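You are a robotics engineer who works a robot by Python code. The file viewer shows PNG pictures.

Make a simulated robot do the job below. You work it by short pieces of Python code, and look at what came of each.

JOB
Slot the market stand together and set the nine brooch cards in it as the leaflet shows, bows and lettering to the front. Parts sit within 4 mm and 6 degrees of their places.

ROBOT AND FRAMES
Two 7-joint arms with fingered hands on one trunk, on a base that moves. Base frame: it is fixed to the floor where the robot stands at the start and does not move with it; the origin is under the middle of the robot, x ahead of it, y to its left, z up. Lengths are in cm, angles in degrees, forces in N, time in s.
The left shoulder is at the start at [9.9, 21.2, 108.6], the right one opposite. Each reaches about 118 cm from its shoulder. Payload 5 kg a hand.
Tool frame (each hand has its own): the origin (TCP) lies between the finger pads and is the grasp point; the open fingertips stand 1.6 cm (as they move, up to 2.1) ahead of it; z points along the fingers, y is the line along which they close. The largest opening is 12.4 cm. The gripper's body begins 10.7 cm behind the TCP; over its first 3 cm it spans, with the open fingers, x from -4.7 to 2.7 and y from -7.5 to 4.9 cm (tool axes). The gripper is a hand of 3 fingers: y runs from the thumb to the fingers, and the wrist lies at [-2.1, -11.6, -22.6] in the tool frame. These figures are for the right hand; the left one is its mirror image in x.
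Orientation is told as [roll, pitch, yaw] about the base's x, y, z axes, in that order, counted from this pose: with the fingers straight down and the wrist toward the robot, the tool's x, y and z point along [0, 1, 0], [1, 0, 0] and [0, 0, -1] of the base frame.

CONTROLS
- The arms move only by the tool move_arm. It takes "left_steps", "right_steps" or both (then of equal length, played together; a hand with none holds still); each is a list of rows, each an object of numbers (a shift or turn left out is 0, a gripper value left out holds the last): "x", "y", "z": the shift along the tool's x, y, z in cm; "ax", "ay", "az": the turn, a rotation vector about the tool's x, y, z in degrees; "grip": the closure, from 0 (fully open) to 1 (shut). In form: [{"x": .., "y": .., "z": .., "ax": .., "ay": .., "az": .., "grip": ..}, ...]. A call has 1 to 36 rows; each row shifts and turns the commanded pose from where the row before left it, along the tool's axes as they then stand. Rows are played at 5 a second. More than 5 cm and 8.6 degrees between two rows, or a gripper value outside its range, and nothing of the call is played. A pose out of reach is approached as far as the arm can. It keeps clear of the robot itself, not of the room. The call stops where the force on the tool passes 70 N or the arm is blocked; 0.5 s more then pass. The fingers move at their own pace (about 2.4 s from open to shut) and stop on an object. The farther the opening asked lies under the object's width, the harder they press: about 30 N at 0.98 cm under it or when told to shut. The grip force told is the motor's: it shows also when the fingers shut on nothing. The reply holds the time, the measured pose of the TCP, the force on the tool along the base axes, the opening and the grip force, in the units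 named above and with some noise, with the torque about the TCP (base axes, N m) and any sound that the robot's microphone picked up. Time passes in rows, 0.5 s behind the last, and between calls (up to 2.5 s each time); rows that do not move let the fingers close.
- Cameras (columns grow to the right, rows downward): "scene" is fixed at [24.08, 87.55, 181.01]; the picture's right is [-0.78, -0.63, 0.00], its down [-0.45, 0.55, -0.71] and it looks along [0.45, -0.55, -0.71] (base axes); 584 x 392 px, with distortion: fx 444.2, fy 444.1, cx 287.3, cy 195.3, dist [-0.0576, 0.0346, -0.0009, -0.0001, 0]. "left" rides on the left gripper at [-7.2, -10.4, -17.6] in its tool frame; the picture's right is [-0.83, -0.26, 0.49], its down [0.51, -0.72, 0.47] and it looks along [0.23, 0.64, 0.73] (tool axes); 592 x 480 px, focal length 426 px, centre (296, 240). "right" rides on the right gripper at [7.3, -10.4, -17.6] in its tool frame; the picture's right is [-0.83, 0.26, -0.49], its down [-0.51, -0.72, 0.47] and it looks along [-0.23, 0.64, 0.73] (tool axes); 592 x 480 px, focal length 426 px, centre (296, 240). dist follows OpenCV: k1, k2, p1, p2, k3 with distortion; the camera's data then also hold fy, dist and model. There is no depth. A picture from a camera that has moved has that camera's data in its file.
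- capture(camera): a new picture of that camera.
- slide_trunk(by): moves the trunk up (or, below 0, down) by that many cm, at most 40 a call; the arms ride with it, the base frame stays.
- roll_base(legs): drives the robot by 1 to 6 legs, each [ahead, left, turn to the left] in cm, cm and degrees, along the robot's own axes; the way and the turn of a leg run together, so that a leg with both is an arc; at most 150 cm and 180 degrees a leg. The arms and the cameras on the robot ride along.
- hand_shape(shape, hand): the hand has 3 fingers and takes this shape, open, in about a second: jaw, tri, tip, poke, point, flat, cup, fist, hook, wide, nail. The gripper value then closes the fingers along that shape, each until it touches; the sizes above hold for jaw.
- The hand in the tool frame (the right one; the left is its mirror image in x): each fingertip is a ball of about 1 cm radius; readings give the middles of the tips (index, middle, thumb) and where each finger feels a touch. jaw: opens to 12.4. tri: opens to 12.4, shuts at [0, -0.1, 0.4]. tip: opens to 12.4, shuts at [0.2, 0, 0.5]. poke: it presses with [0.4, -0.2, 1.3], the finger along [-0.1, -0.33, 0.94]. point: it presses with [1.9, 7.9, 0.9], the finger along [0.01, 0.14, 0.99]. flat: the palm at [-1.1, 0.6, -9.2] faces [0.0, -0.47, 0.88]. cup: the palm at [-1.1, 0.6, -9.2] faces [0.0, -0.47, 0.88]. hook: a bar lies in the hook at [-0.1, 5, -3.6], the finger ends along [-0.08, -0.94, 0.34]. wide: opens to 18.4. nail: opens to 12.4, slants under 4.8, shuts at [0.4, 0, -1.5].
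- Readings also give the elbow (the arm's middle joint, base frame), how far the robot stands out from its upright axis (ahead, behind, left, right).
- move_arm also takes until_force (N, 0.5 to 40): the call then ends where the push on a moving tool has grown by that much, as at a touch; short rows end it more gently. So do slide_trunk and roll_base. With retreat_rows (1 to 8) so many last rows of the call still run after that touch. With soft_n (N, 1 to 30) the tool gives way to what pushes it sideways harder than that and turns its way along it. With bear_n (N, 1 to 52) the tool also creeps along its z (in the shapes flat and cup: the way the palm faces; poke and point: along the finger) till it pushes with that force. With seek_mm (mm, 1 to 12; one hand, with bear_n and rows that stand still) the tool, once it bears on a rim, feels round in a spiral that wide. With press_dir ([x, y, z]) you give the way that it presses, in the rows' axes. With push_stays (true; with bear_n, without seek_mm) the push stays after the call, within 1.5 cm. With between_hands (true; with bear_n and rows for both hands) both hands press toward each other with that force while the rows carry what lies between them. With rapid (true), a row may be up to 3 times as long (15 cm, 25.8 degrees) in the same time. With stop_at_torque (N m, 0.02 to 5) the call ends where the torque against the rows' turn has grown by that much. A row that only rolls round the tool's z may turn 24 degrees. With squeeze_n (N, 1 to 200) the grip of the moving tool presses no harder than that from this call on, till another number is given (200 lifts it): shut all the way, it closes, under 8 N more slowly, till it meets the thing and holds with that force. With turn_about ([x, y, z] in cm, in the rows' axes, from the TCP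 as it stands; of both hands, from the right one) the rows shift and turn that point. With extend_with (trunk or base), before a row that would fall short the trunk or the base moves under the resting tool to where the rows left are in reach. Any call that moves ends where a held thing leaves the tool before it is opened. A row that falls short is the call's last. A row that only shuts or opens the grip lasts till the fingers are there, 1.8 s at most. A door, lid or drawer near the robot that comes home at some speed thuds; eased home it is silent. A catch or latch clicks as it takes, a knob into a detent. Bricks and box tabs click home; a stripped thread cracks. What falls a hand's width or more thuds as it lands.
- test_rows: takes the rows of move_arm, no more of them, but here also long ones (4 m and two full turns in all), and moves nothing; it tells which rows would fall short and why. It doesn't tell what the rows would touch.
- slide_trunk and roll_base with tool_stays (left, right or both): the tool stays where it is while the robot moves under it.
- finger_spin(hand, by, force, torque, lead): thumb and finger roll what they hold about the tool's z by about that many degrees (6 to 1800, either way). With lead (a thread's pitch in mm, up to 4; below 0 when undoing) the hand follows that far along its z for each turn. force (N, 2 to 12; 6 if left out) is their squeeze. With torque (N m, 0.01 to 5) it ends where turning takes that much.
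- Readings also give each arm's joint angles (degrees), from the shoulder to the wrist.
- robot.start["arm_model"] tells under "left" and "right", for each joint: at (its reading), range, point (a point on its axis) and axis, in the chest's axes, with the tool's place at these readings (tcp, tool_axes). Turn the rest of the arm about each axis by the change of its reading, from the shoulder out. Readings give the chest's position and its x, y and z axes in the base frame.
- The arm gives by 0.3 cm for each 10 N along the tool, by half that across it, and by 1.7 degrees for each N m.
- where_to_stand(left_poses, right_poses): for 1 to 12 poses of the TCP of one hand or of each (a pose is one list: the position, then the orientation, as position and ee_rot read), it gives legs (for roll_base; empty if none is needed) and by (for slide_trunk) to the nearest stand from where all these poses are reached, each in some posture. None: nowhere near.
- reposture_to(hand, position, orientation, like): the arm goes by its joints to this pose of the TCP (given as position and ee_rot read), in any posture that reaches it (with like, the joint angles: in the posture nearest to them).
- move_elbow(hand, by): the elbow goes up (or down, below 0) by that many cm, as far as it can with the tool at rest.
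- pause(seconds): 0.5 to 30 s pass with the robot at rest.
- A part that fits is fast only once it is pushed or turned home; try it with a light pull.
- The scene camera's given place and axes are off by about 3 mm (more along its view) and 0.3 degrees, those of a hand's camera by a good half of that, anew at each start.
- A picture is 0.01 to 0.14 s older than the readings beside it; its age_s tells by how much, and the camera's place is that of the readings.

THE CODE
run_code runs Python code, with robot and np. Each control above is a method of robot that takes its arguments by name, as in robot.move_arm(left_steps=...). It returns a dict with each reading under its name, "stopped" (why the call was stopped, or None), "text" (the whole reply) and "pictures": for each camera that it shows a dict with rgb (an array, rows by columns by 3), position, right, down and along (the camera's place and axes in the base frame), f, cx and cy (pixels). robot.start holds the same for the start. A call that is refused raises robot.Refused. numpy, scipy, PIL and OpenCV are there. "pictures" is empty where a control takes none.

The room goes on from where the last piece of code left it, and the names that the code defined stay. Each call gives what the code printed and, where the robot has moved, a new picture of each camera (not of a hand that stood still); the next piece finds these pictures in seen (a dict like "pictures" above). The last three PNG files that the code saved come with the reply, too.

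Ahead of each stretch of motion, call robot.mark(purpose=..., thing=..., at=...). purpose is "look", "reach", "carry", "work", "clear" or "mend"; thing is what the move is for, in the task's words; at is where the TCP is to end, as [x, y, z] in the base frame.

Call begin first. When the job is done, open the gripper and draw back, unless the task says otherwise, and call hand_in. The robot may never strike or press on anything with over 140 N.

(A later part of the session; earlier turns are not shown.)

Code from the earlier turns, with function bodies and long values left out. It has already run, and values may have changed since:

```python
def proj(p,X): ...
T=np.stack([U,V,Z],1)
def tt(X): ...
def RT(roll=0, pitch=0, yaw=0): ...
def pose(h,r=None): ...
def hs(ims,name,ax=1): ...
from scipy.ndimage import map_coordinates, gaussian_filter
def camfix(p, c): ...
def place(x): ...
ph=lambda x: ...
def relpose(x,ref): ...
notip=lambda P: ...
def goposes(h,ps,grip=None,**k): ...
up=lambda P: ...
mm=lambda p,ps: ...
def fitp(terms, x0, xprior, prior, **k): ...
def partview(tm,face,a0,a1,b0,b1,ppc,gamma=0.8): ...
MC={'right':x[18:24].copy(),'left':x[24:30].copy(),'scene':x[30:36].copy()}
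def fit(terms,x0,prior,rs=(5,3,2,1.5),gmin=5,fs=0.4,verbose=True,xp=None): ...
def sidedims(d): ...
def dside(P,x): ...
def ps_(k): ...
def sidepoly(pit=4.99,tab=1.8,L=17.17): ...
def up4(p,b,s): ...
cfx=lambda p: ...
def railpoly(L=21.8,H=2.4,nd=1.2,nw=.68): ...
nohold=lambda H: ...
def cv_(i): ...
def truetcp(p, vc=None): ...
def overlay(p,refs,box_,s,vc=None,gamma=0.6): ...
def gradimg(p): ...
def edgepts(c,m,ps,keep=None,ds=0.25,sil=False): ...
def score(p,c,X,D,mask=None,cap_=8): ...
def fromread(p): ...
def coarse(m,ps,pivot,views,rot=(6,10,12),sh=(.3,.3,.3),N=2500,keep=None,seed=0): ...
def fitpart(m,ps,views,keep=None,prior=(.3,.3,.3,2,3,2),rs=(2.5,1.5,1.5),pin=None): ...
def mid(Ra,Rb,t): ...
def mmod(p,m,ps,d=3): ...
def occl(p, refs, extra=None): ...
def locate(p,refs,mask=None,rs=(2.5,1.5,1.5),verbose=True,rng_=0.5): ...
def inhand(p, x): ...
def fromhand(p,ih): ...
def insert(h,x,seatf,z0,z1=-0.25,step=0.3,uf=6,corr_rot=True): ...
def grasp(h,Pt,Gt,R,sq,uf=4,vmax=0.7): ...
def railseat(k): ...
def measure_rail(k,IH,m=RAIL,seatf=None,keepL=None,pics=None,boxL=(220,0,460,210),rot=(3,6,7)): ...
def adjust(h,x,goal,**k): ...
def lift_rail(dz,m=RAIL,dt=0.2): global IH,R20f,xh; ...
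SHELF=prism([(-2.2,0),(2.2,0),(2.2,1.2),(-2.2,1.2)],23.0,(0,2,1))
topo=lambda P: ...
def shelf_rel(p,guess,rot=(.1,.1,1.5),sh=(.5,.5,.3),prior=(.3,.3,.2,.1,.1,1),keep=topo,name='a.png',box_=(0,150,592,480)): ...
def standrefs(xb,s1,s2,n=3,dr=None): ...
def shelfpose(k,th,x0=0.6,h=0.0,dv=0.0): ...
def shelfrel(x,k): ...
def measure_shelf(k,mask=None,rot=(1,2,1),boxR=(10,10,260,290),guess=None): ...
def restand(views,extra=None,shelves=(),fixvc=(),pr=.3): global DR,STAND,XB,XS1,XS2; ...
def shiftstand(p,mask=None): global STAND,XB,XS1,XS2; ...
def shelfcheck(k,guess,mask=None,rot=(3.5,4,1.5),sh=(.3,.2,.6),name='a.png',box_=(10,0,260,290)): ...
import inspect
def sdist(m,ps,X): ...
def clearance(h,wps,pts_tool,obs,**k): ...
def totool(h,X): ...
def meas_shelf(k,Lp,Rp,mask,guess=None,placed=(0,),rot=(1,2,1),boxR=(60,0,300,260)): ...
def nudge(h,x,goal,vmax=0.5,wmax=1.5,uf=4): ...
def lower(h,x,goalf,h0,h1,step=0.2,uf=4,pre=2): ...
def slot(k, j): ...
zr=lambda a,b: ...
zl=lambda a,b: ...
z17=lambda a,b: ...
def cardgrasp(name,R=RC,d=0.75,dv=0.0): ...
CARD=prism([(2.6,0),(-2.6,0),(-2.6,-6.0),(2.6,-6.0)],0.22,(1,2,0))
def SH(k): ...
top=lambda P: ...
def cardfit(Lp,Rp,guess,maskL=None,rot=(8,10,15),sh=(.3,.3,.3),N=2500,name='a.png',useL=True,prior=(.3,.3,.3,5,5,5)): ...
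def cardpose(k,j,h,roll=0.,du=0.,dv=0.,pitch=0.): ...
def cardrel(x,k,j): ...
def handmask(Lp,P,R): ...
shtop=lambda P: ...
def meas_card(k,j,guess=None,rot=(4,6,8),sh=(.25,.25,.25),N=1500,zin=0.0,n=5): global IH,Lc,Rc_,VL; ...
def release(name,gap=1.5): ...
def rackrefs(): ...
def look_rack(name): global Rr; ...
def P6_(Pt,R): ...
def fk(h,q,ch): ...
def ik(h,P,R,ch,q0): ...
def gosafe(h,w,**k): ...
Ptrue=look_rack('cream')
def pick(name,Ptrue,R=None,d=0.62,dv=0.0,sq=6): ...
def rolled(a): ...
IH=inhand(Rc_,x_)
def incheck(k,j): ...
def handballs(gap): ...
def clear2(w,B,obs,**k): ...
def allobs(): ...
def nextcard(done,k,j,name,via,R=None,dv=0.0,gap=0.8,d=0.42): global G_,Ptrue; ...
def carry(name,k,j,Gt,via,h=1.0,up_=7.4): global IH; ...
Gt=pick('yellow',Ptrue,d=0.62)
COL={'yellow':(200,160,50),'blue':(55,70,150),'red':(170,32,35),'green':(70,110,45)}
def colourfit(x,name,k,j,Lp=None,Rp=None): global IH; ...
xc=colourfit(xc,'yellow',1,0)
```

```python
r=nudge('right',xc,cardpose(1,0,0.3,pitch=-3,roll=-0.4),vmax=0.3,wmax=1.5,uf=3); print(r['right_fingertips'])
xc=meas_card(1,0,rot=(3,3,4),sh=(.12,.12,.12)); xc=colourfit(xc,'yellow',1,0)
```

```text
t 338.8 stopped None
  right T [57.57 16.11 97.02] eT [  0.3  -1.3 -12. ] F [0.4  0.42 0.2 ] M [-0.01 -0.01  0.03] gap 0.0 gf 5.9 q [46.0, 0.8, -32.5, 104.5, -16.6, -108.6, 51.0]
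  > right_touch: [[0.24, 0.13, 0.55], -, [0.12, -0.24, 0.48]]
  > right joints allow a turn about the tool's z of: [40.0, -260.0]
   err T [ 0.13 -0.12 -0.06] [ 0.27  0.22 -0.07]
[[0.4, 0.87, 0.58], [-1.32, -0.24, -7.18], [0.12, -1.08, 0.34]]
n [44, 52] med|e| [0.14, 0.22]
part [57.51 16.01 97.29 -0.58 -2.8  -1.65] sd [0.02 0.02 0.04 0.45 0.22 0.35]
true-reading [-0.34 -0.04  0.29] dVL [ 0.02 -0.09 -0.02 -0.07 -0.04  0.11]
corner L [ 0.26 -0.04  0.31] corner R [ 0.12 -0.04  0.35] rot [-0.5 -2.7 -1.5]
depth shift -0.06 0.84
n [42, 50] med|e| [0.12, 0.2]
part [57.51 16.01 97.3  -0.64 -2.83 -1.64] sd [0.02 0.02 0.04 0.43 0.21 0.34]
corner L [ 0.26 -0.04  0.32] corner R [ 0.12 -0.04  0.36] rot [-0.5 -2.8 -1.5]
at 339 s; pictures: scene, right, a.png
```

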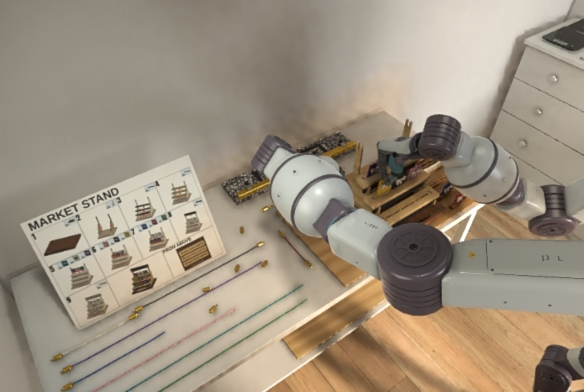

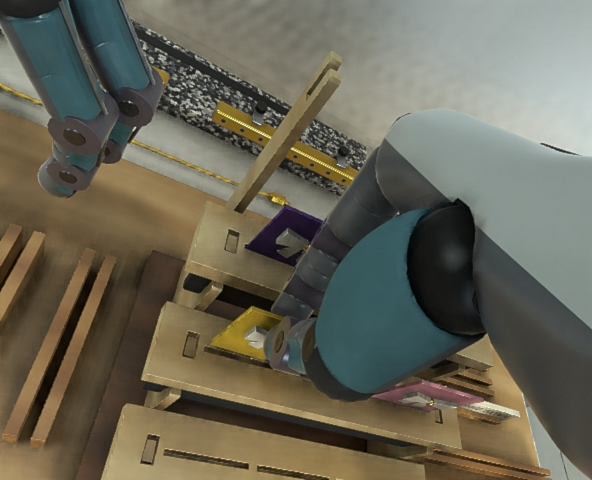

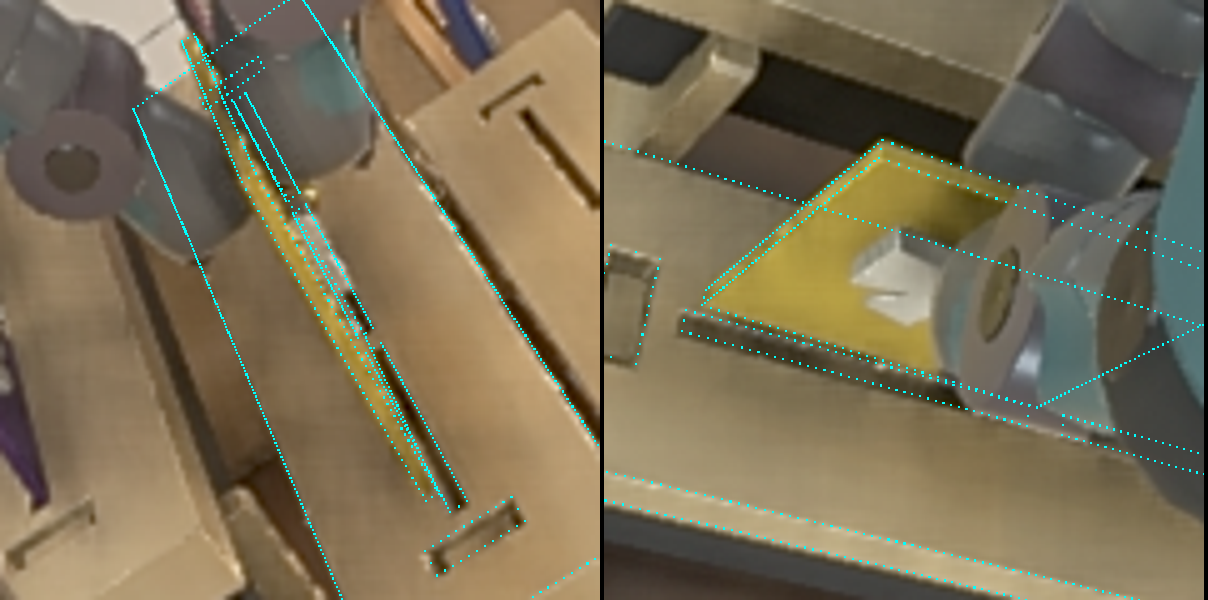

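```python
r=nudge('right',xc,cardpose(1,0,0.22,pitch=-2.8,roll=-0.4),vmax=0.2,wmax=1.5,uf=3); print(r['right_fingertips'])
xc=meas_card(1,0,rot=(3,3,4),sh=(.12,.12,.12)); xc=colourfit(xc,'yellow',1,0)
```

```text
t 340.4 stopped None
  right T [57.28 16.04 97.03] eT [  0.3  -1.4 -10.6] F [ 0.18 -0.26  0.4 ] M [0.   0.03 0.02] gap 0.0 gf 5.3 q [45.8, 1.1, -32.6, 105.0, -15.9, -108.1, 50.1]
  > right_touch: [[0.08, 0.08, 0.46], -, [0.17, -0.22, 0.49]]
  > right joints allow a turn about the tool's z of: [40.0, -260.0]
   err T [ 0.04 -0.22  0.07] [ 0.16  0.16 -0.21]
[[0.4, 0.87, 0.58], [-1.32, -0.24, -7.18], [0.12, -1.08, 0.34]]
n [45, 48] med|e| [0.11, 0.25]
part [57.31 16.03 97.28 -0.67 -2.98  0.22] sd [0.05 0.03 0.06 0.49 0.24 0.8 ]
true-reading [-0.27  0.1   0.31] dVL [ 0.02 -0.1  -0.01 -0.08 -0.04  0.09]
corner L [-0.   -0.02  0.3 ] corner R [ 0.03 -0.02  0.35] rot [-0.6 -2.9  0.3]
depth shift 0.09 0.76
n [44, 29] med|e| [0.11, 0.16]
part [57.34 16.02 97.24 -0.57 -2.93  0.5 ] sd [0.04 0.02 0.05 0.46 0.23 0.68]
corner L [ 0.   -0.02  0.26] corner R [ 0.06 -0.02  0.3 ] rot [-0.5 -2.9  0.6]
at 341 s; pictures: scene, a.png
```

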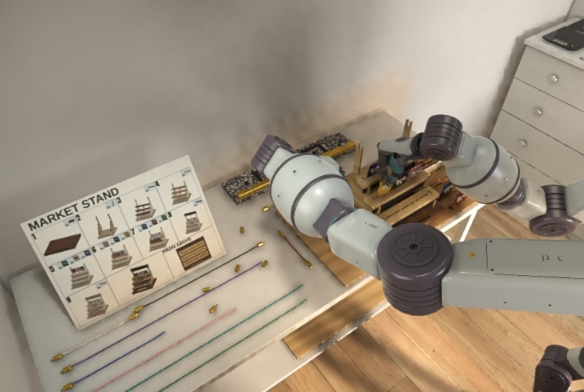

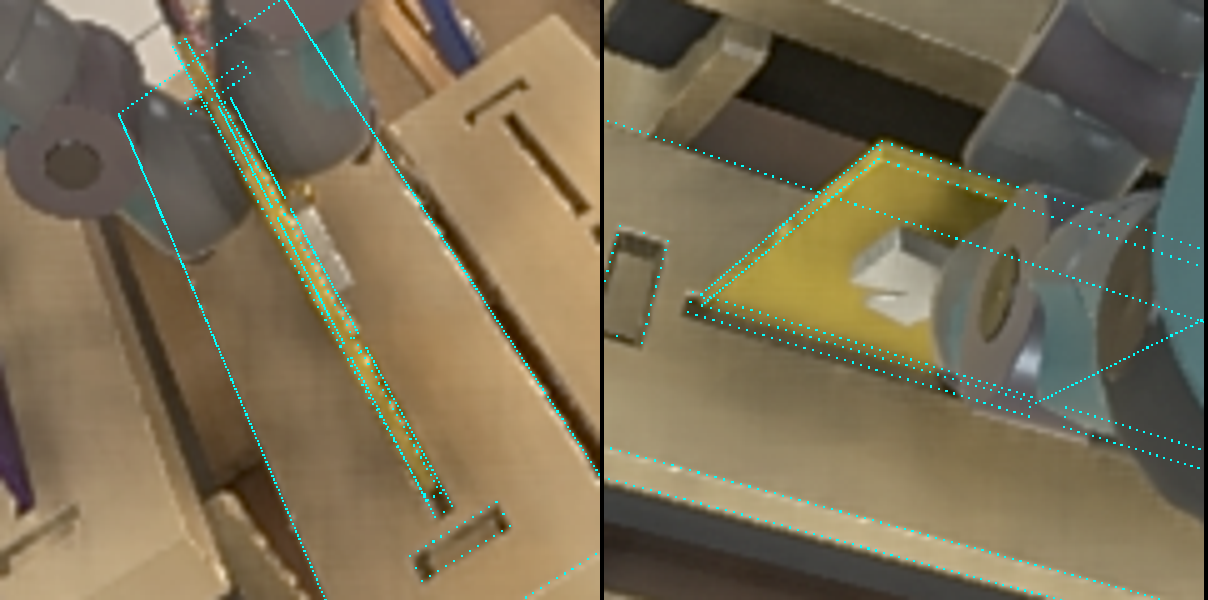

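```python
r=lower('right',xc,lambda h:cardpose(1,0,h,pitch=-2.9,roll=-0.5,du=0.01),0.18,-1.05,step=0.15,uf=2.5,pre=1)
print(r['right_fingertips']); incheck(1,0)
```

```text
t 343.2 stopped None
  right T [57.33 16.25 95.59] eT [  0.2  -1.5 -11.1] F [-0.1  -0.03 -0.3 ] M [-0.03 -0.04  0.02] gap 0.0 gf 5.6 q [45.0, 1.6, -33.1, 104.3, -16.0, -107.0, 51.4]
  > right_touch: [[0.18, 0.09, 0.58], -, [0.18, -0.21, 0.43]]
  > right joints allow a turn about the tool's z of: [40.0, -260.0]
t 343.7 stopped None
  right T [57.34 16.27 95.61] eT [  0.2  -1.5 -11.1] F [-0.33  0.43 -0.8 ] M [0.03 0.02 0.02] gap 0.0 gf 5.4 q [45.0, 1.5, -33.1, 104.3, -16.0, -107.0, 51.4]
  > right_touch: [[0.15, 0.14, 0.46], -, [0.22, -0.25, 0.37]]
TCP - seated [ 0.09  0.23 -1.14]
[[0.4, 0.87, 0.58], [-1.32, -0.24, -7.18], [0.12, -1.08, 0.34]]
at 344 s; pictures: scene, right, a.png
```

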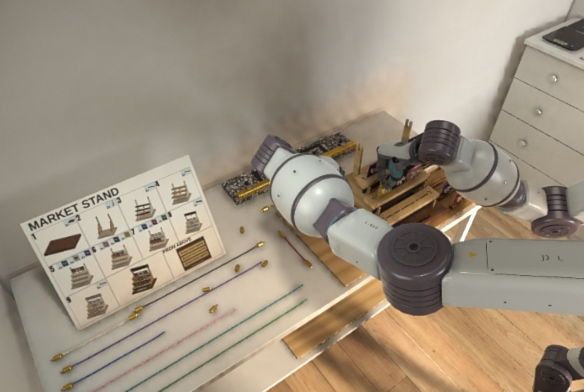

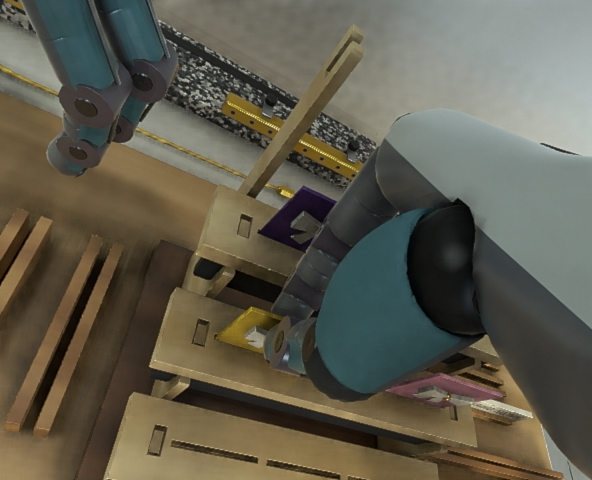

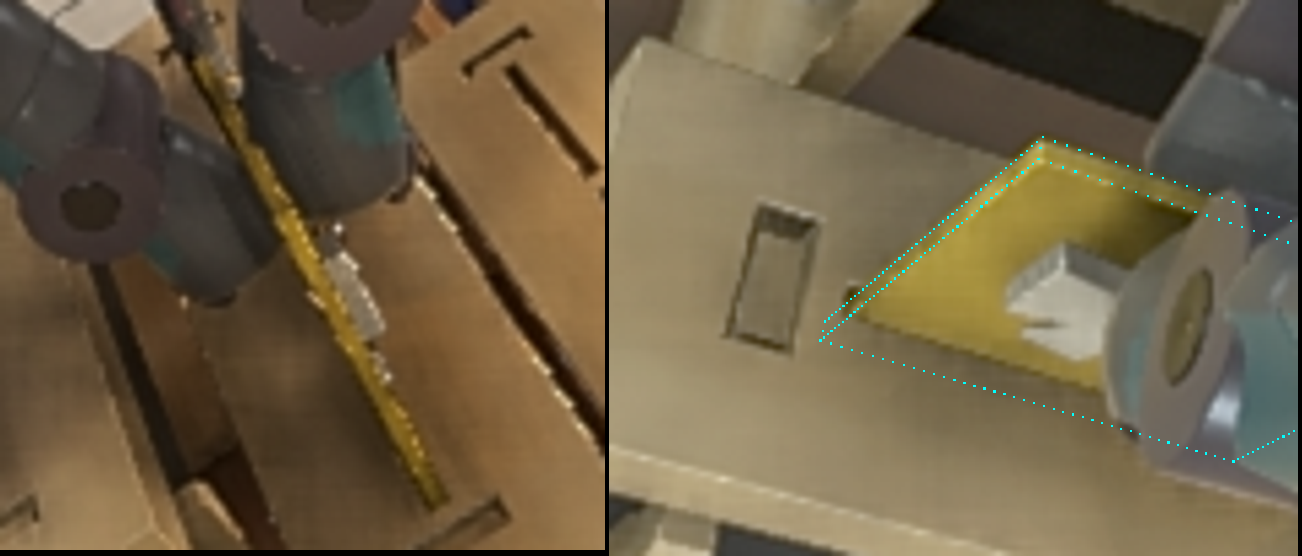

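```python
RC=RT(0,-1.5,-11)
nextcard('yellow',1,0,'blue',[[55.5,8,100],[53,-5,97.5]],gap=1.1,d=0.5)
```

```text
[0.6 1.5 1.9 2.7 2.6 2.2 2.1 3.1 5.4 4.2 2.1 1.2] [-0.3  0.5  2.   2.8  4.7]
open 1.1 [ 0.01 -1.14  0.4 ]
t 348.1 stopped None
  right T [52.4  -8.13 89.19] eT [  0.2  -1.5 -11.1] F [ 1.14  0.01 -0.2 ] M [-0.02  0.01  0.02] gap 1.66 gf 0.0 q [23.0, 20.2, -16.8, 124.9, -5.7, -98.7, 45.2]
  > right joints allow a turn about the tool's z of: [80.0, -260.0]
   err T [ 0.12 -0.08 -0.13] [ 0.2  -0.04 -0.09]
t 348.6 stopped None
  right T [52.4  -8.14 89.21] eT [  0.2  -1.5 -11.1] F [ 0.08 -0.29  0.6 ] M [ 0.   -0.01  0.02] gap 1.66 gf 0.1 q [23.0, 20.2, -16.8, 124.9, -5.8, -98.7, 45.2]
n [43, 55, 91, 165, 34, 96] med|e| [0.2, 0.22, 0.28, 0.16, 0.23, 0.2]
score 0.71 vc [ 0.12 -0.03 -0.22 -0.22  0.01 -0.08] true [52.28 -8.22 89.36] [  0.25  -1.17 -11.21] true-reading [-0.12 -0.08  0.15]
at 349 s; pictures: scene, right, a.png
```

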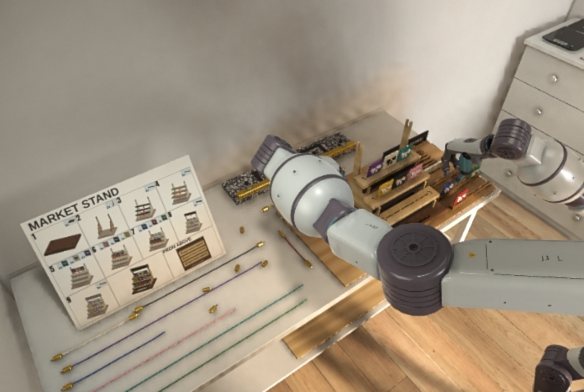

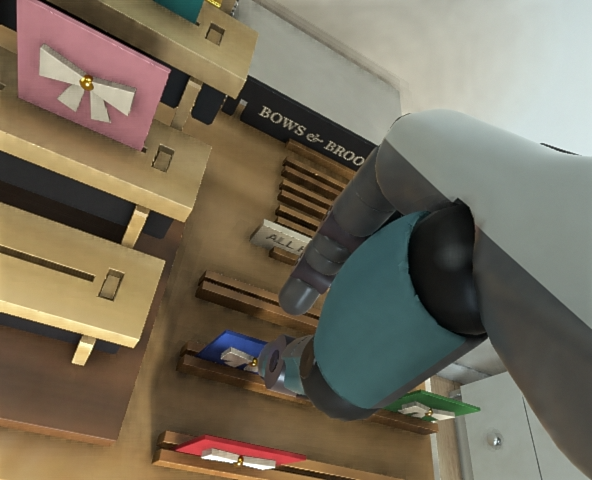

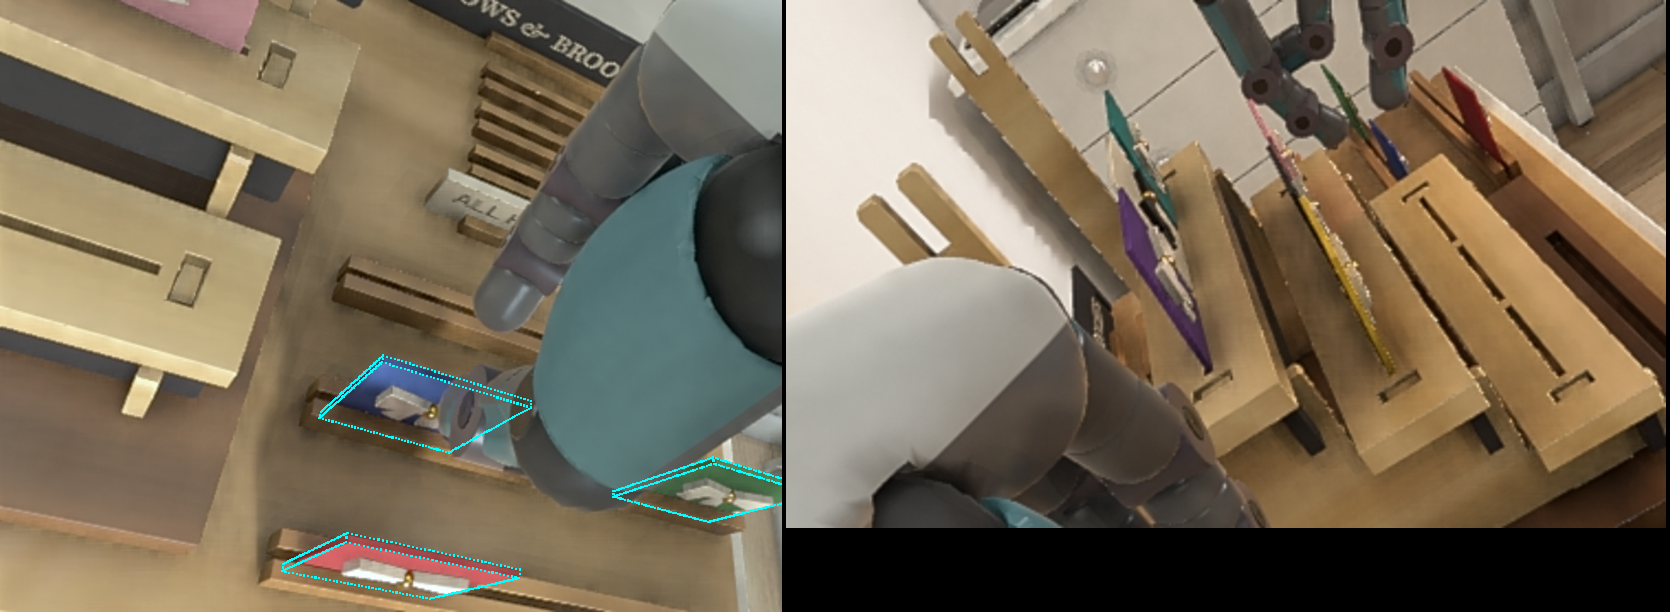

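```python
def zfix(Pt): Pt=Pt.copy(); Pt[2]=tt(pose('right')[0])[2]+0.25; return Pt
Gt=pick('blue',zfix(Ptrue),d=0.52)
carry('blue',0,2,Gt,[[51.6,-4.5,95.2]],up_=6.0)
xc=meas_card(0,2,rot=(5,10,12),sh=(.3,.3,.3),N=3000); xc=colourfit(xc,'blue',0,2)
```

```text
err T [-0.04  0.03 -0.14] [ 0.22  0.06 -0.19]
t 352.3 stopped None
  right T [52.2  -8.06 86.75] eT [  0.2  -1.6 -11.2] F [ 3.33 -1.15 -0.2 ] M [-0.03  0.01 -0.03] gap 0.02 gf 5.7 q [21.3, 20.5, -17.8, 123.4, -6.7, -95.8, 46.7]
  > right_touch: [[0.17, -0.08, 0.4], -, [0.14, -0.28, 0.47]]
[[0.36, 0.6, 0.54], [-1.17, -0.39, -6.82], [-0.01, -1.26, 0.36]]
[1.8 2.7 3.2 2.1 1.9 2.3 2.1 1.6 0.9]
t 354.6 stopped None
  right T [52.73  3.92 93.67] eT [  0.1  -1.3 -11.2] F [-0.64  0.44  0.3 ] M [0.06 0.01 0.01] gap 0.02 gf 6.1 q [34.0, 10.6, -27.1, 119.8, -13.3, -107.7, 47.3]
  > right_touch: [[0.29, -0.07, 0.43], -, [0.23, -0.43, 0.35]]
  > right joints allow a turn about the tool's z of: [60.0, -270.0]
   err T [-0.02 -0.06 -0.03] [ 0.25  0.25 -0.08]
t 355.2 stopped None
  right T [52.73  3.9  93.66] eT [  0.1  -1.4 -11.2] F [-0.44  0.09 -0.1 ] M [-0.03  0.02  0.  ] gap 0.02 gf 5.4 q [33.9, 10.7, -27.1, 119.9, -13.3, -107.7, 47.4]
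  > right_touch: [[0.26, -0.11, 0.45], -, [0.22, -0.4, 0.45]]
[[0.32, 0.54, 0.49], [-1.16, -0.35, -7.13], [-0.01, -1.26, 0.36]]
n [51, 58] med|e| [0.24, 0.29]
part [52.52  3.99 93.61 -2.24 -0.98 -0.09] sd [0.02 0.03 0.04 0.46 0.22 0.3 ]
true-reading [-0.26  0.01  0.16] dVL [-0.02 -0.13 -0.02 -0.12  0.    0.09]
corner L [ 0.01 -0.33  0.52] corner R [ 0.01 -0.32  0.71] rot [-2.1 -0.9  0. ]
depth shift 0.21 0.29
n [51, 32] med|e| [0.2, 0.35]
part [52.56  3.95 93.51 -2.13 -0.91 -0.48] sd [0.03 0.03 0.04 0.46 0.24 0.46]
corner L [ 0.07 -0.36  0.41] corner R [ 0.03 -0.36  0.6 ] rot [-2.  -0.8 -0.4]
at 355 s; pictures: scene, right, a.png
```

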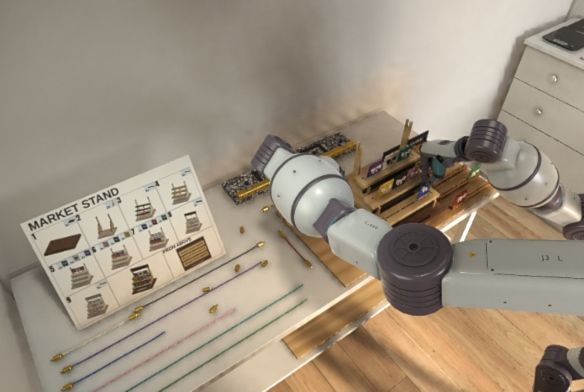

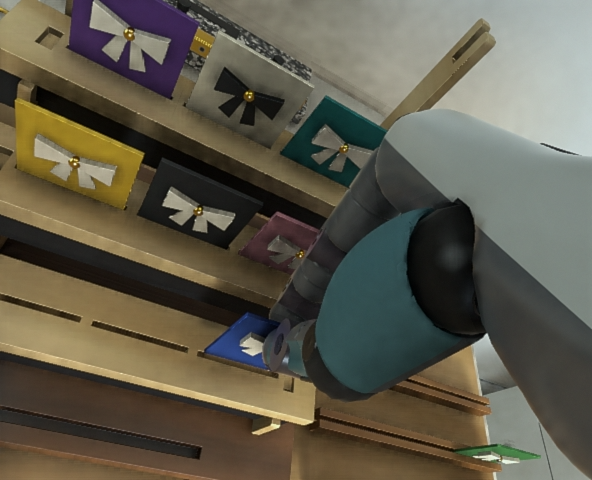

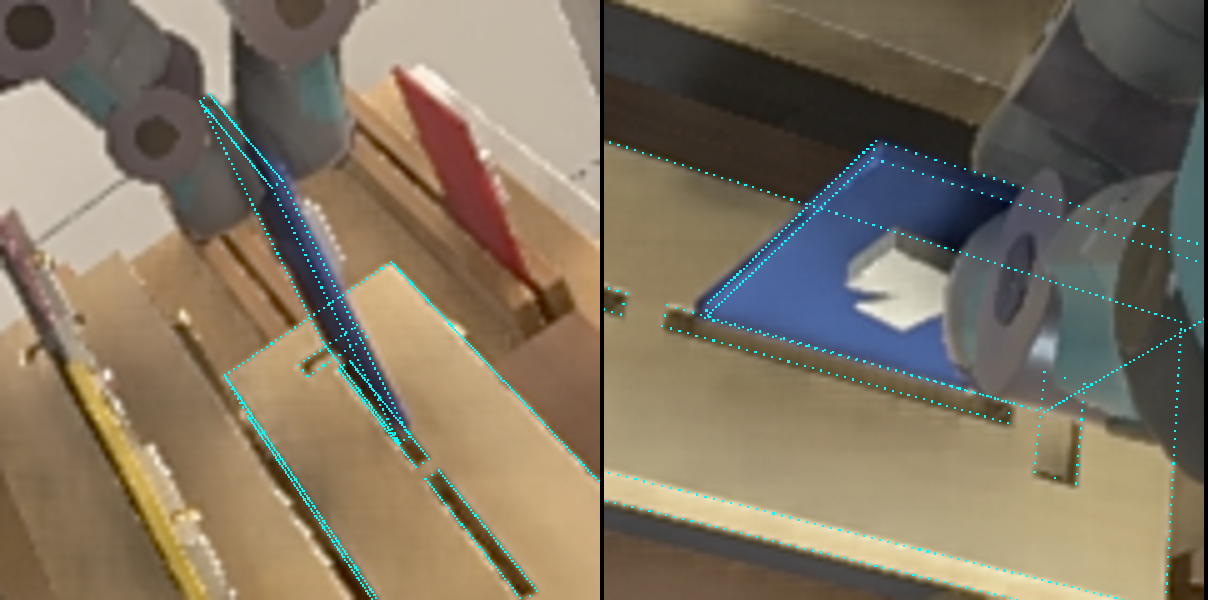

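```python
def refit(g0,k,j,prior=(.2,.2,.2,2,2,2),rs=(1.5,1.0,1.0)):
    global IH
    Lp,Rp=Lc,Rc_
    vs=[dict(p=Rp,sil=True),dict(p=Lp,sil=True,keep=lambda P:(P[:,2]<-2.6)|(P[:,1]>2.5))]
    x2,tms=fitpart(CARD,g0,vs,prior=prior,rs=rs); cardrel(x2,k,j); IH=inhand(Rp,x2)
    R,t=place(x2); cs=np.array([t+R@np.array([0,a,b]) for a in(-2.6,2.6) for b in(0,-6)]); ims=[]
    for p in (Lp,Rp):
        c=camfix(p,MC[p['hand']]+p['vc']); px=proj(c,cs@T.T); m_=px.mean(0)+([0,5] if p is Lp else [-25,0]); hw=45 if p is Lp else 50
        x0=int(np.clip(m_[0]-hw,0,592-2*hw)); y0=int(np.clip(m_[1]-hw,0,480-2*hw))
        ims.append(overlay(p,[(CARD,(R,t),None),(SHELF,SH(k),None)],(x0,y0,x0+2*hw,y0+2*hw),720/(2*hw),p['vc'],0.7))
    hs(ims,'a.png'); return x2
xc=refit(cardpose(0,2,0.62,roll=0,pitch=-0.9,du=0.02,dv=-0.12),0,2)
```

```text
n [52, 57] med|e| [0.09, 0.28]
part [52.52  3.94 93.55 -0.43 -1.07  0.12] sd [0.02 0.02 0.04 0.35 0.2  0.31]
corner L [ 0.02 -0.19  0.53] corner R [ 0.04 -0.19  0.56] rot [-0.3 -1.   0.2]
at 355 s; pictures: a.png
```

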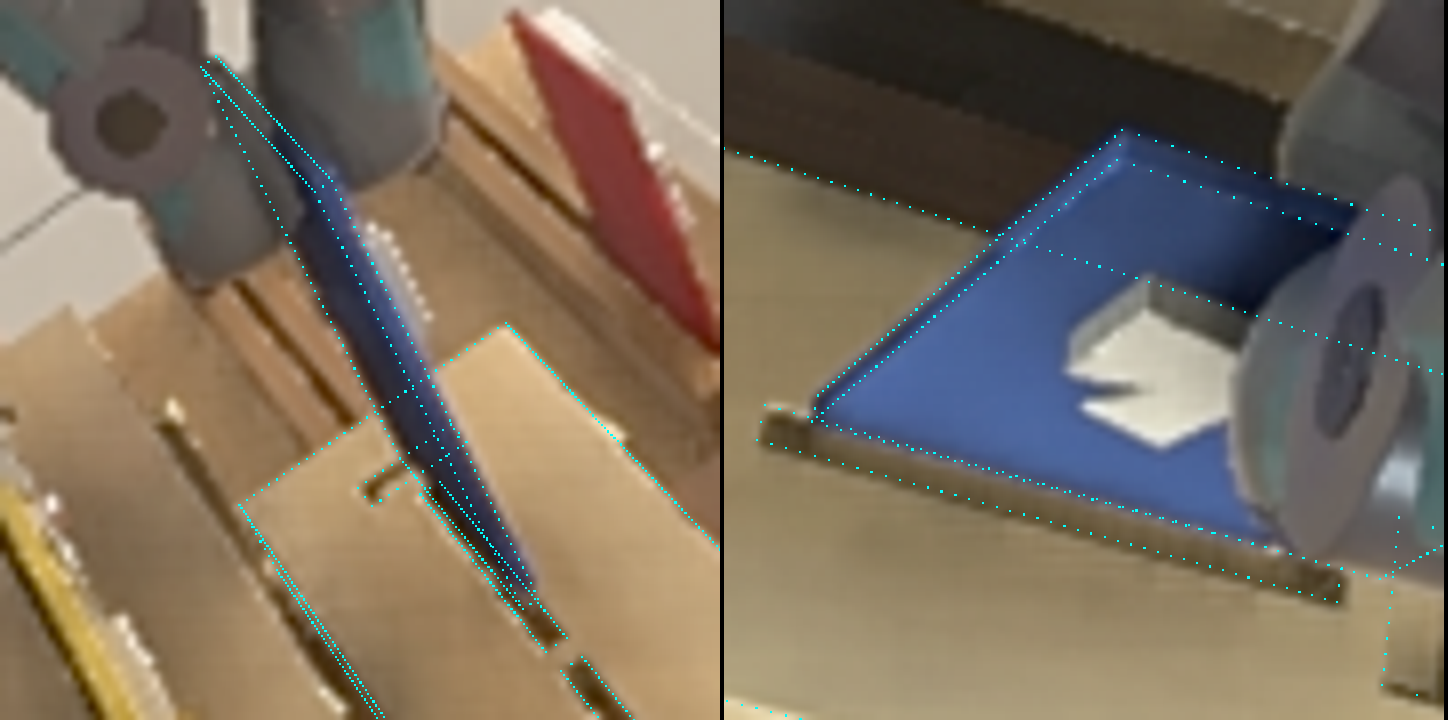

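```python
r=nudge('right',xc,cardpose(0,2,0.25,pitch=-1.0,roll=-0.3,dv=0.02),vmax=0.2,wmax=1.5,uf=3); print(r['right_fingertips'])
xc=meas_card(0,2,rot=(.5,1,2),sh=(.08,.08,.08),N=400); xc=refit(place(xc),0,2)
```

```text
t 356.4 stopped None
  right T [52.79  4.12 93.31] eT [  0.   -1.4 -11.2] F [ 0.23 -1.18 -0.2 ] M [-0.01 -0.   -0.01] gap 0.02 gf 6.1 q [34.0, 11.0, -27.6, 119.6, -13.0, -107.4, 48.0]
  > right_touch: [[0.17, -0.15, 0.53], -, [0.24, -0.41, 0.38]]
  > right joints allow a turn about the tool's z of: [60.0, -270.0]
   err T [ 0.07 -0.07 -0.1 ] [0.11 0.18 0.15]
[[0.32, 0.54, 0.49], [-1.16, -0.35, -7.13], [-0.01, -1.26, 0.36]]
n [52, 58] med|e| [0.1, 0.1]
part [52.56  4.07 93.35 -0.43 -0.99  0.09] sd [0.02 0.02 0.03 0.35 0.21 0.27]
true-reading [-0.27 -0.08  0.24] dVL [ 0.   -0.13 -0.03 -0.13 -0.02  0.08]
corner L [ 0.05 -0.05  0.33] corner R [ 0.07 -0.05  0.36] rot [-0.3 -0.9  0.2]
n [51, 58] med|e| [0.1, 0.09]
part [52.56  4.08 93.35 -0.43 -0.99  0.09] sd [0.02 0.02 0.03 0.34 0.21 0.27]
corner L [ 0.05 -0.05  0.33] corner R [ 0.07 -0.05  0.36] rot [-0.3 -0.9  0.2]
at 357 s; pictures: scene, a.png
```

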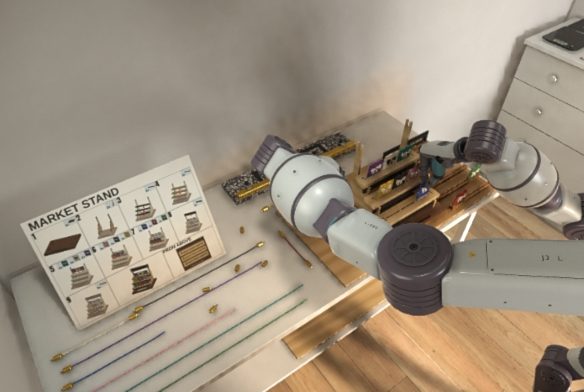

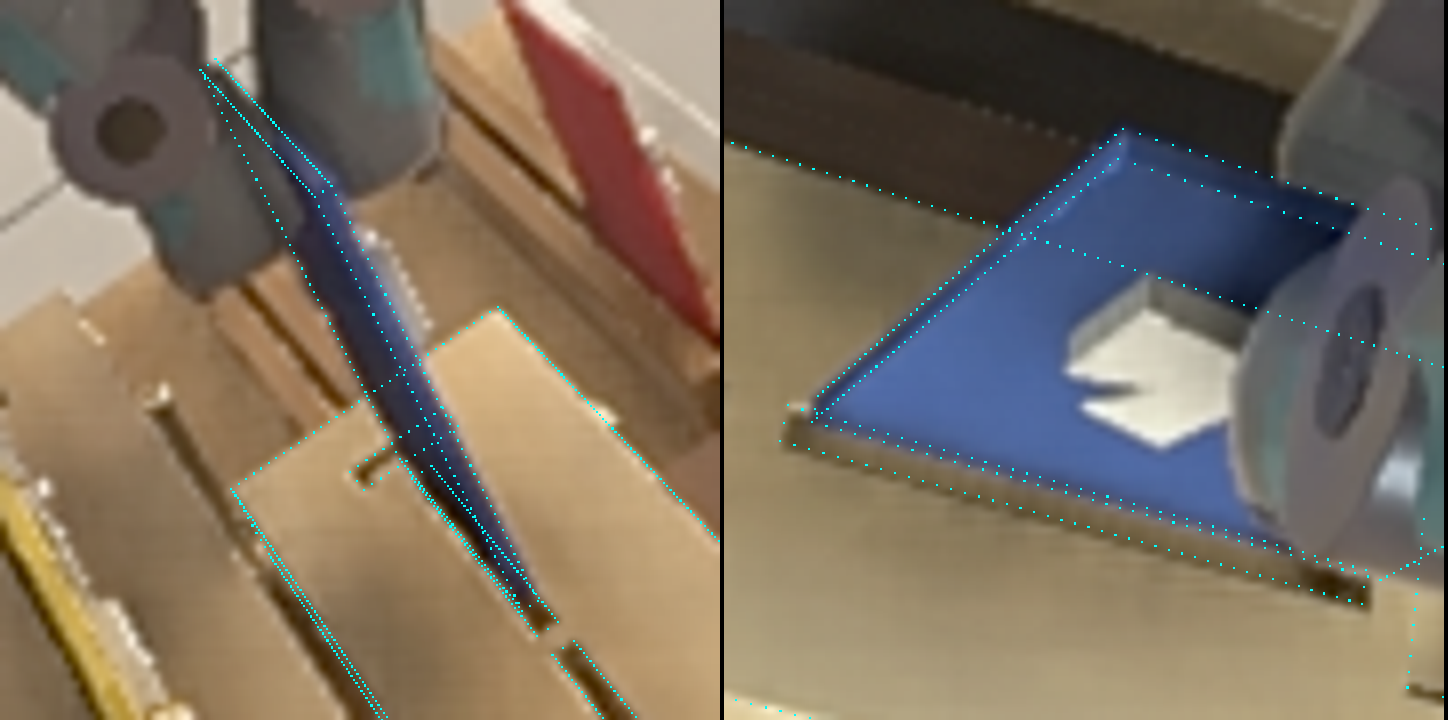

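```python
r=lower('right',xc,lambda h:cardpose(0,2,h,pitch=-1.0,roll=-0.3,du=-0.01),0.25,-1.05,step=0.15,uf=2.5,pre=1)
print(r['right_fingertips']); incheck(0,2)
```

```text
t 359.2 stopped None
  right T [52.58  4.08 91.95] eT [  0.2  -1.3 -11.7] F [-0.02  0.82  0.1 ] M [ 0.02  0.01 -0.03] gap 0.02 gf 6.3 q [33.0, 10.9, -27.8, 118.7, -13.7, -106.1, 48.9]
  > right_touch: [[0.22, -0.09, 0.5], -, [0.12, -0.39, 0.34]]
  > right joints allow a turn about the tool's z of: [60.0, -270.0]
t 359.8 stopped None
  right T [52.57  4.07 91.94] eT [  0.2  -1.3 -11.7] F [-0.04  0.51 -0.8 ] M [-0.02 -0.03  0.  ] gap 0.02 gf 5.7 q [33.0, 10.9, -27.8, 118.7, -13.7, -106.0, 48.9]
  > right_touch: [[0.22, -0.04, 0.55], -, [0.23, -0.34, 0.37]]
TCP - seated [-0.14 -0.1  -1.05]
[[0.32, 0.54, 0.49], [-1.16, -0.35, -7.13], [-0.01, -1.26, 0.36]]
at 360 s; pictures: scene, right, a.png
```

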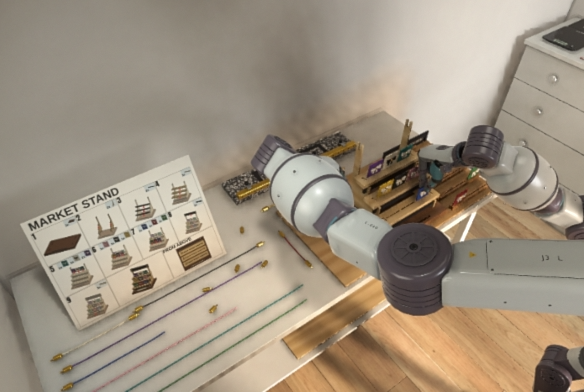

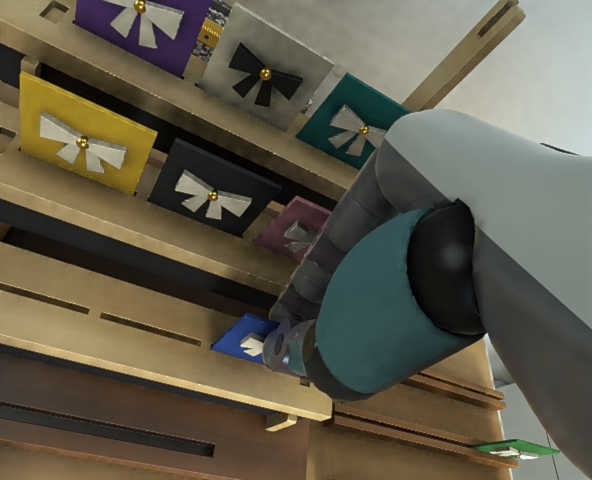

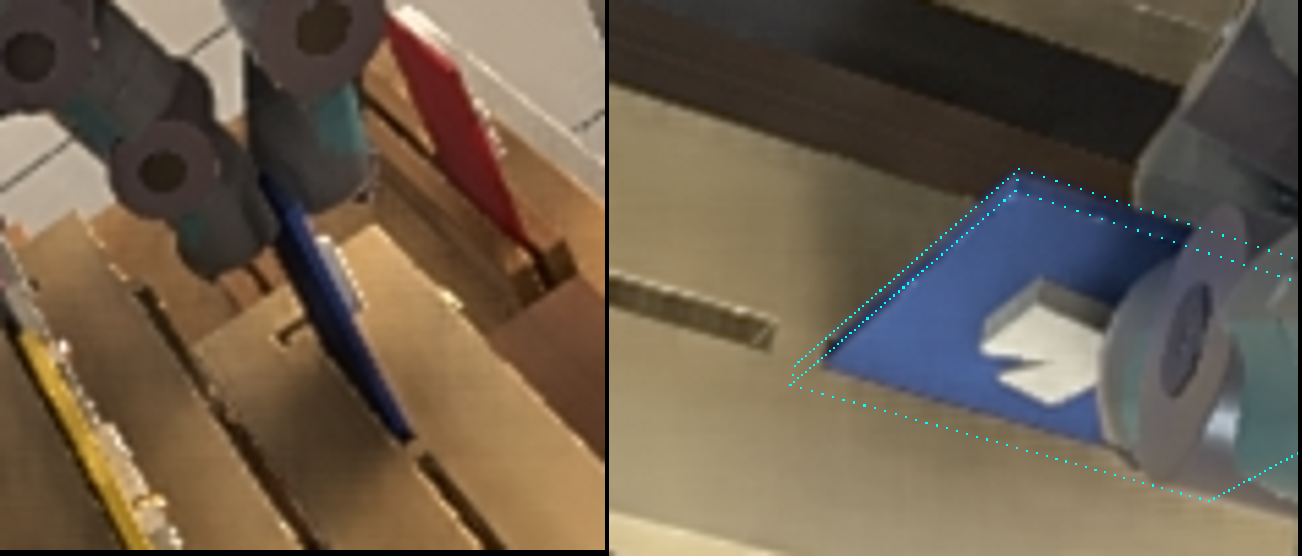

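```python
nextcard('blue',0,2,'red',[[49.5,-4,95.3]],gap=1.1,d=0.5)
```

```text
[0.4 1.1 1.8 3.  4.8 3.7 2.1 1.2] [0.2 1.  2.3 2.6 4.2]
open 1.17 [-0.38  0.62 -0.3 ]
t 363.5 stopped None
  right T [47.31 -7.95 89.07] eT [  0.   -1.6 -11.1] F [ 0.03 -0.1   0.2 ] M [-0.01  0.01 -0.03] gap 1.47 gf 0.1 q [18.8, 21.0, -19.0, 131.0, -8.1, -101.0, 47.5]
  > right joints allow a turn about the tool's z of: [70.0, -270.0]
   err T [ 0.02  0.1  -0.25] [-0.02 -0.1  -0.1 ]
t 364.0 stopped None
  right T [47.29 -7.97 89.06] eT [  0.   -1.6 -11.1] F [ 1.08 -0.53  0.5 ] M [ 0.   -0.01 -0.03] gap 1.47 gf 0.0 q [18.8, 21.0, -19.0, 131.0, -8.1, -101.0, 47.5]
n [0, 48, 194, 53, 175] med|e| [None, 0.37, 0.17, 0.36, 0.33]
score 0.77 vc [ 0.26 -0.07 -0.13 -0.25 -0.1  -0.07] true [47.14 -8.02 89.48] [  0.19  -1.14 -11.22] true-reading [-0.15 -0.05  0.42]
at 364 s; pictures: scene, right, a.png
```

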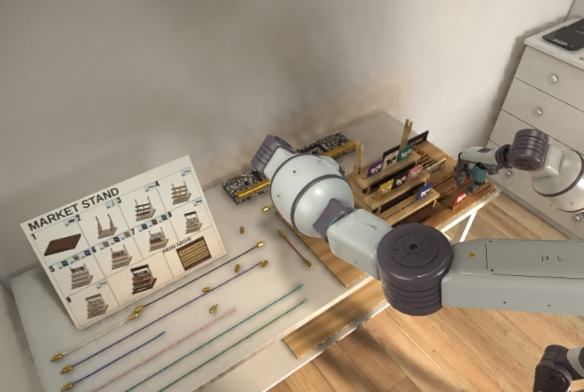

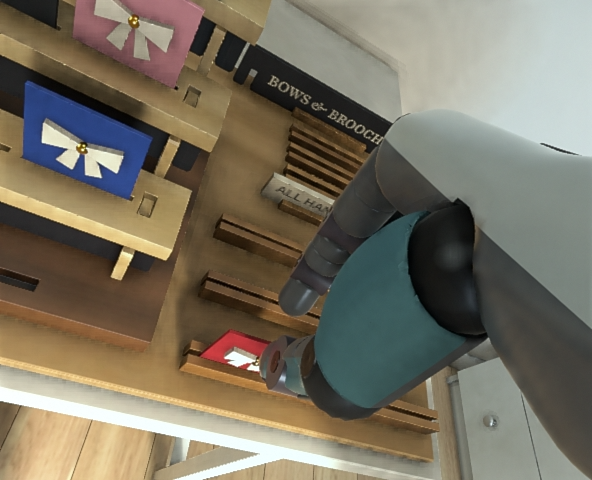

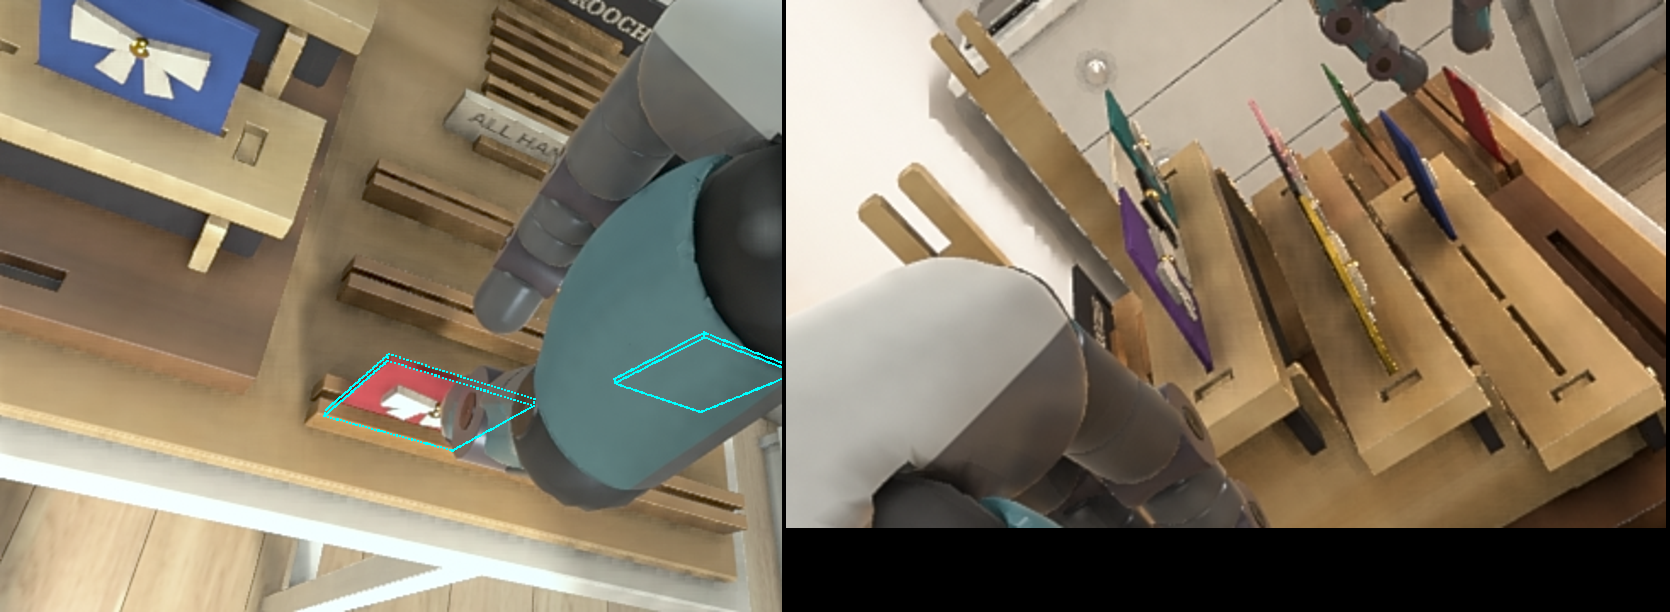

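```python
SRC_CARRY=inspect.getsource(carry).replace("cardpose(k,j,h))","cardpose(k,j,h,dv=0.17))"); exec(SRC_CARRY)
Gt=pick('red',zfix(Ptrue),d=0.52)
carry('red',0,1,Gt,[[48.0,-3.5,94.6],[49.5,10.0,95.2]],up_=4.5)
xc=meas_card(0,1,rot=(2,10,10),sh=(.3,.3,.3),N=3000)
```

```text
err T [ 0.13 -0.14 -0.02] [-0.1   0.02 -0.3 ]
t 367.1 stopped None
  right T [47.39 -8.22 86.97] eT [  0.1  -1.5 -11.1] F [0.21 0.37 0.4 ] M [ 0.01 -0.02  0.  ] gap 0.03 gf 5.5 q [17.0, 21.1, -19.1, 129.3, -8.7, -97.8, 48.3]
  > right_touch: [[0.23, -0.03, 0.5], -, [0.1, -0.3, 0.39]]
[[0.45, 0.73, 0.65], [-1.15, -0.45, -6.55], [0.01, -1.04, 0.42]]
[5.  5.  3.8 2.8 2.8 2.8 2.7 2.6 2.  0.8 0.8]
t 369.8 stopped None
  right T [52.72  9.98 93.67] eT [  0.2  -1.4 -11.2] F [-0.41 -0.01 -0.2 ] M [-0.01 -0.01 -0.01] gap 0.03 gf 6.1 q [37.2, 6.1, -31.5, 114.9, -16.6, -108.3, 49.6]
  > right_touch: [[0.18, 0.03, 0.56], -, [0.18, -0.32, 0.4]]
  > right joints allow a turn about the tool's z of: [50.0, -270.0]
   err T [-0.04 -0.11 -0.02] [ 0.33  0.14 -0.08]
t 370.4 stopped None
  right T [52.72  9.97 93.66] eT [  0.1  -1.5 -11.1] F [ 0.85 -0.07  0.1 ] M [ 0.02 -0.02  0.03] gap 0.03 gf 5.8 q [37.2, 6.1, -31.5, 115.0, -16.6, -108.2, 49.7]
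  > right_touch: [[0.19, -0.04, 0.5], -, [0.26, -0.31, 0.43]]
[[0.45, 0.73, 0.65], [-1.16, -0.28, -7.16], [0.01, -1.04, 0.42]]
n [55, 57] med|e| [0.11, 0.18]
part [52.68 10.07 93.6  -0.8   1.85 -0.02] sd [0.02 0.02 0.03 0.33 0.21 0.31]
true-reading [-0.19 -0.07  0.2 ] dVL [-0.01 -0.1  -0.04 -0.09 -0.02  0.08]
corner L [-0.14 -0.05  0.58] corner R [-0.13 -0.05  0.65] rot [-0.7  1.9  0.1]
at 370 s; pictures: scene, right, a.png
```

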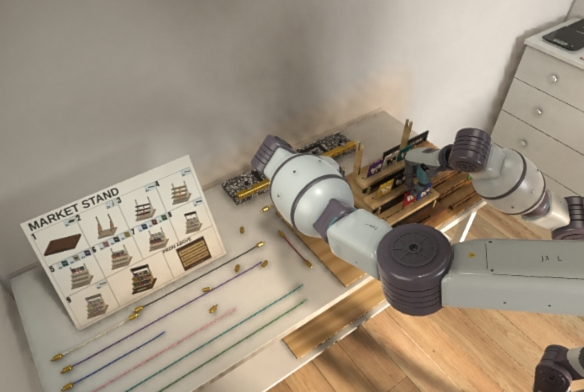

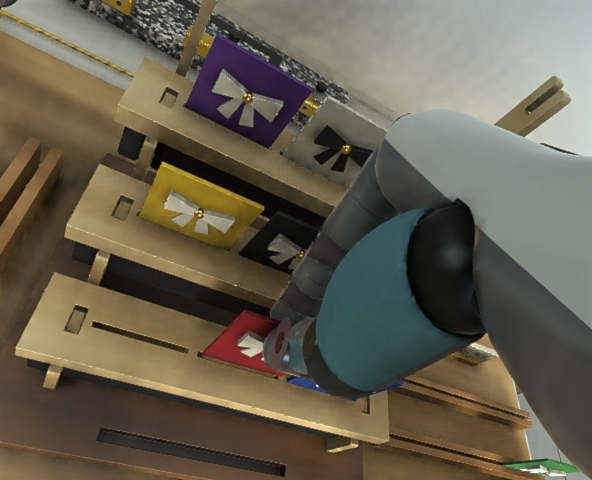

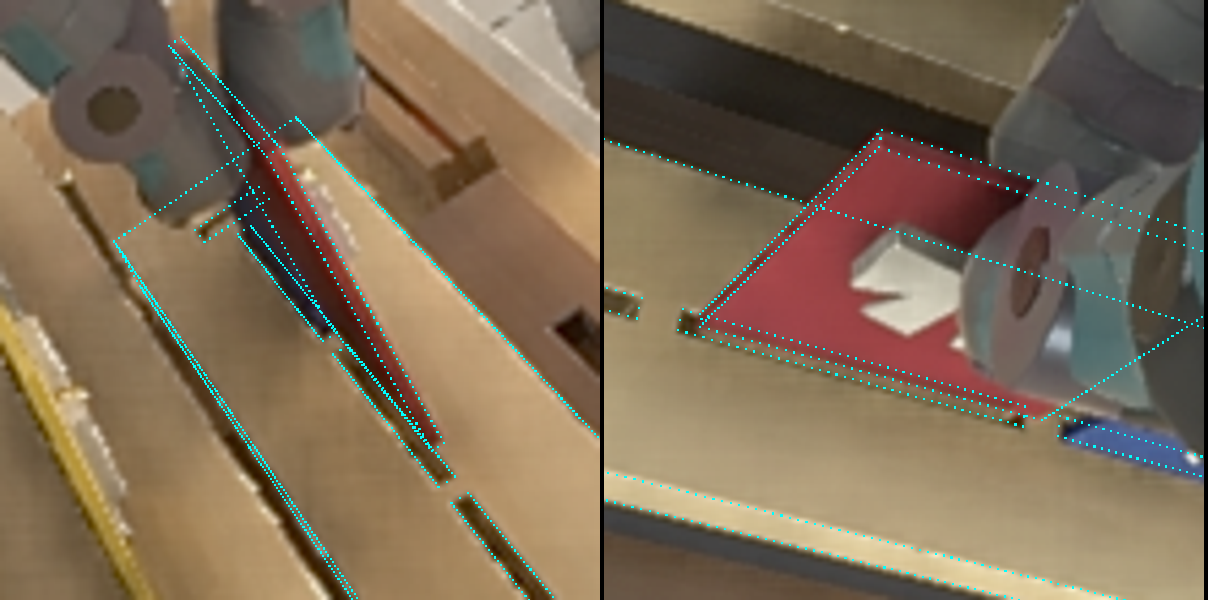

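```python
r=nudge('right',xc,cardpose(0,1,0.27,pitch=-0.3,roll=-0.5,dv=0.0),vmax=0.25,wmax=1.5,uf=3); print(r['right_fingertips'])
xc=meas_card(0,1,rot=(1,2,3),sh=(.1,.1,.1),N=800)
```

```text
t 371.5 stopped None
  right T [52.6   9.9  93.26] eT [  0.5  -3.5 -11.2] F [-0.25 -0.59  0.8 ] M [ 0.02 -0.    0.01] gap 0.03 gf 5.7 q [36.3, 6.6, -32.5, 115.6, -18.2, -106.6, 50.7]
  > right_touch: [[0.17, -0.2, 0.52], -, [0.27, -0.41, 0.41]]
  > right joints allow a turn about the tool's z of: [50.0, -270.0]
   err T [-0.06 -0.23 -0.09] [0.02 0.25 0.03]
[[0.38, 0.58, 0.42], [-1.16, -0.28, -7.16], [0.02, -1.13, 0.4]]
n [53, 57] med|e| [0.21, 0.26]
part [52.51 10.23 93.22 -0.47 -0.77  2.38] sd [0.02 0.02 0.04 0.36 0.23 0.33]
true-reading [-0.06  0.01  0.14] dVL [-0.01 -0.1  -0.03 -0.08 -0.01  0.09]
corner L [-0.14  0.14  0.21] corner R [0.09 0.15 0.25] rot [-0.4 -0.7  2.5]
at 372 s; pictures: scene, right, a.png
```

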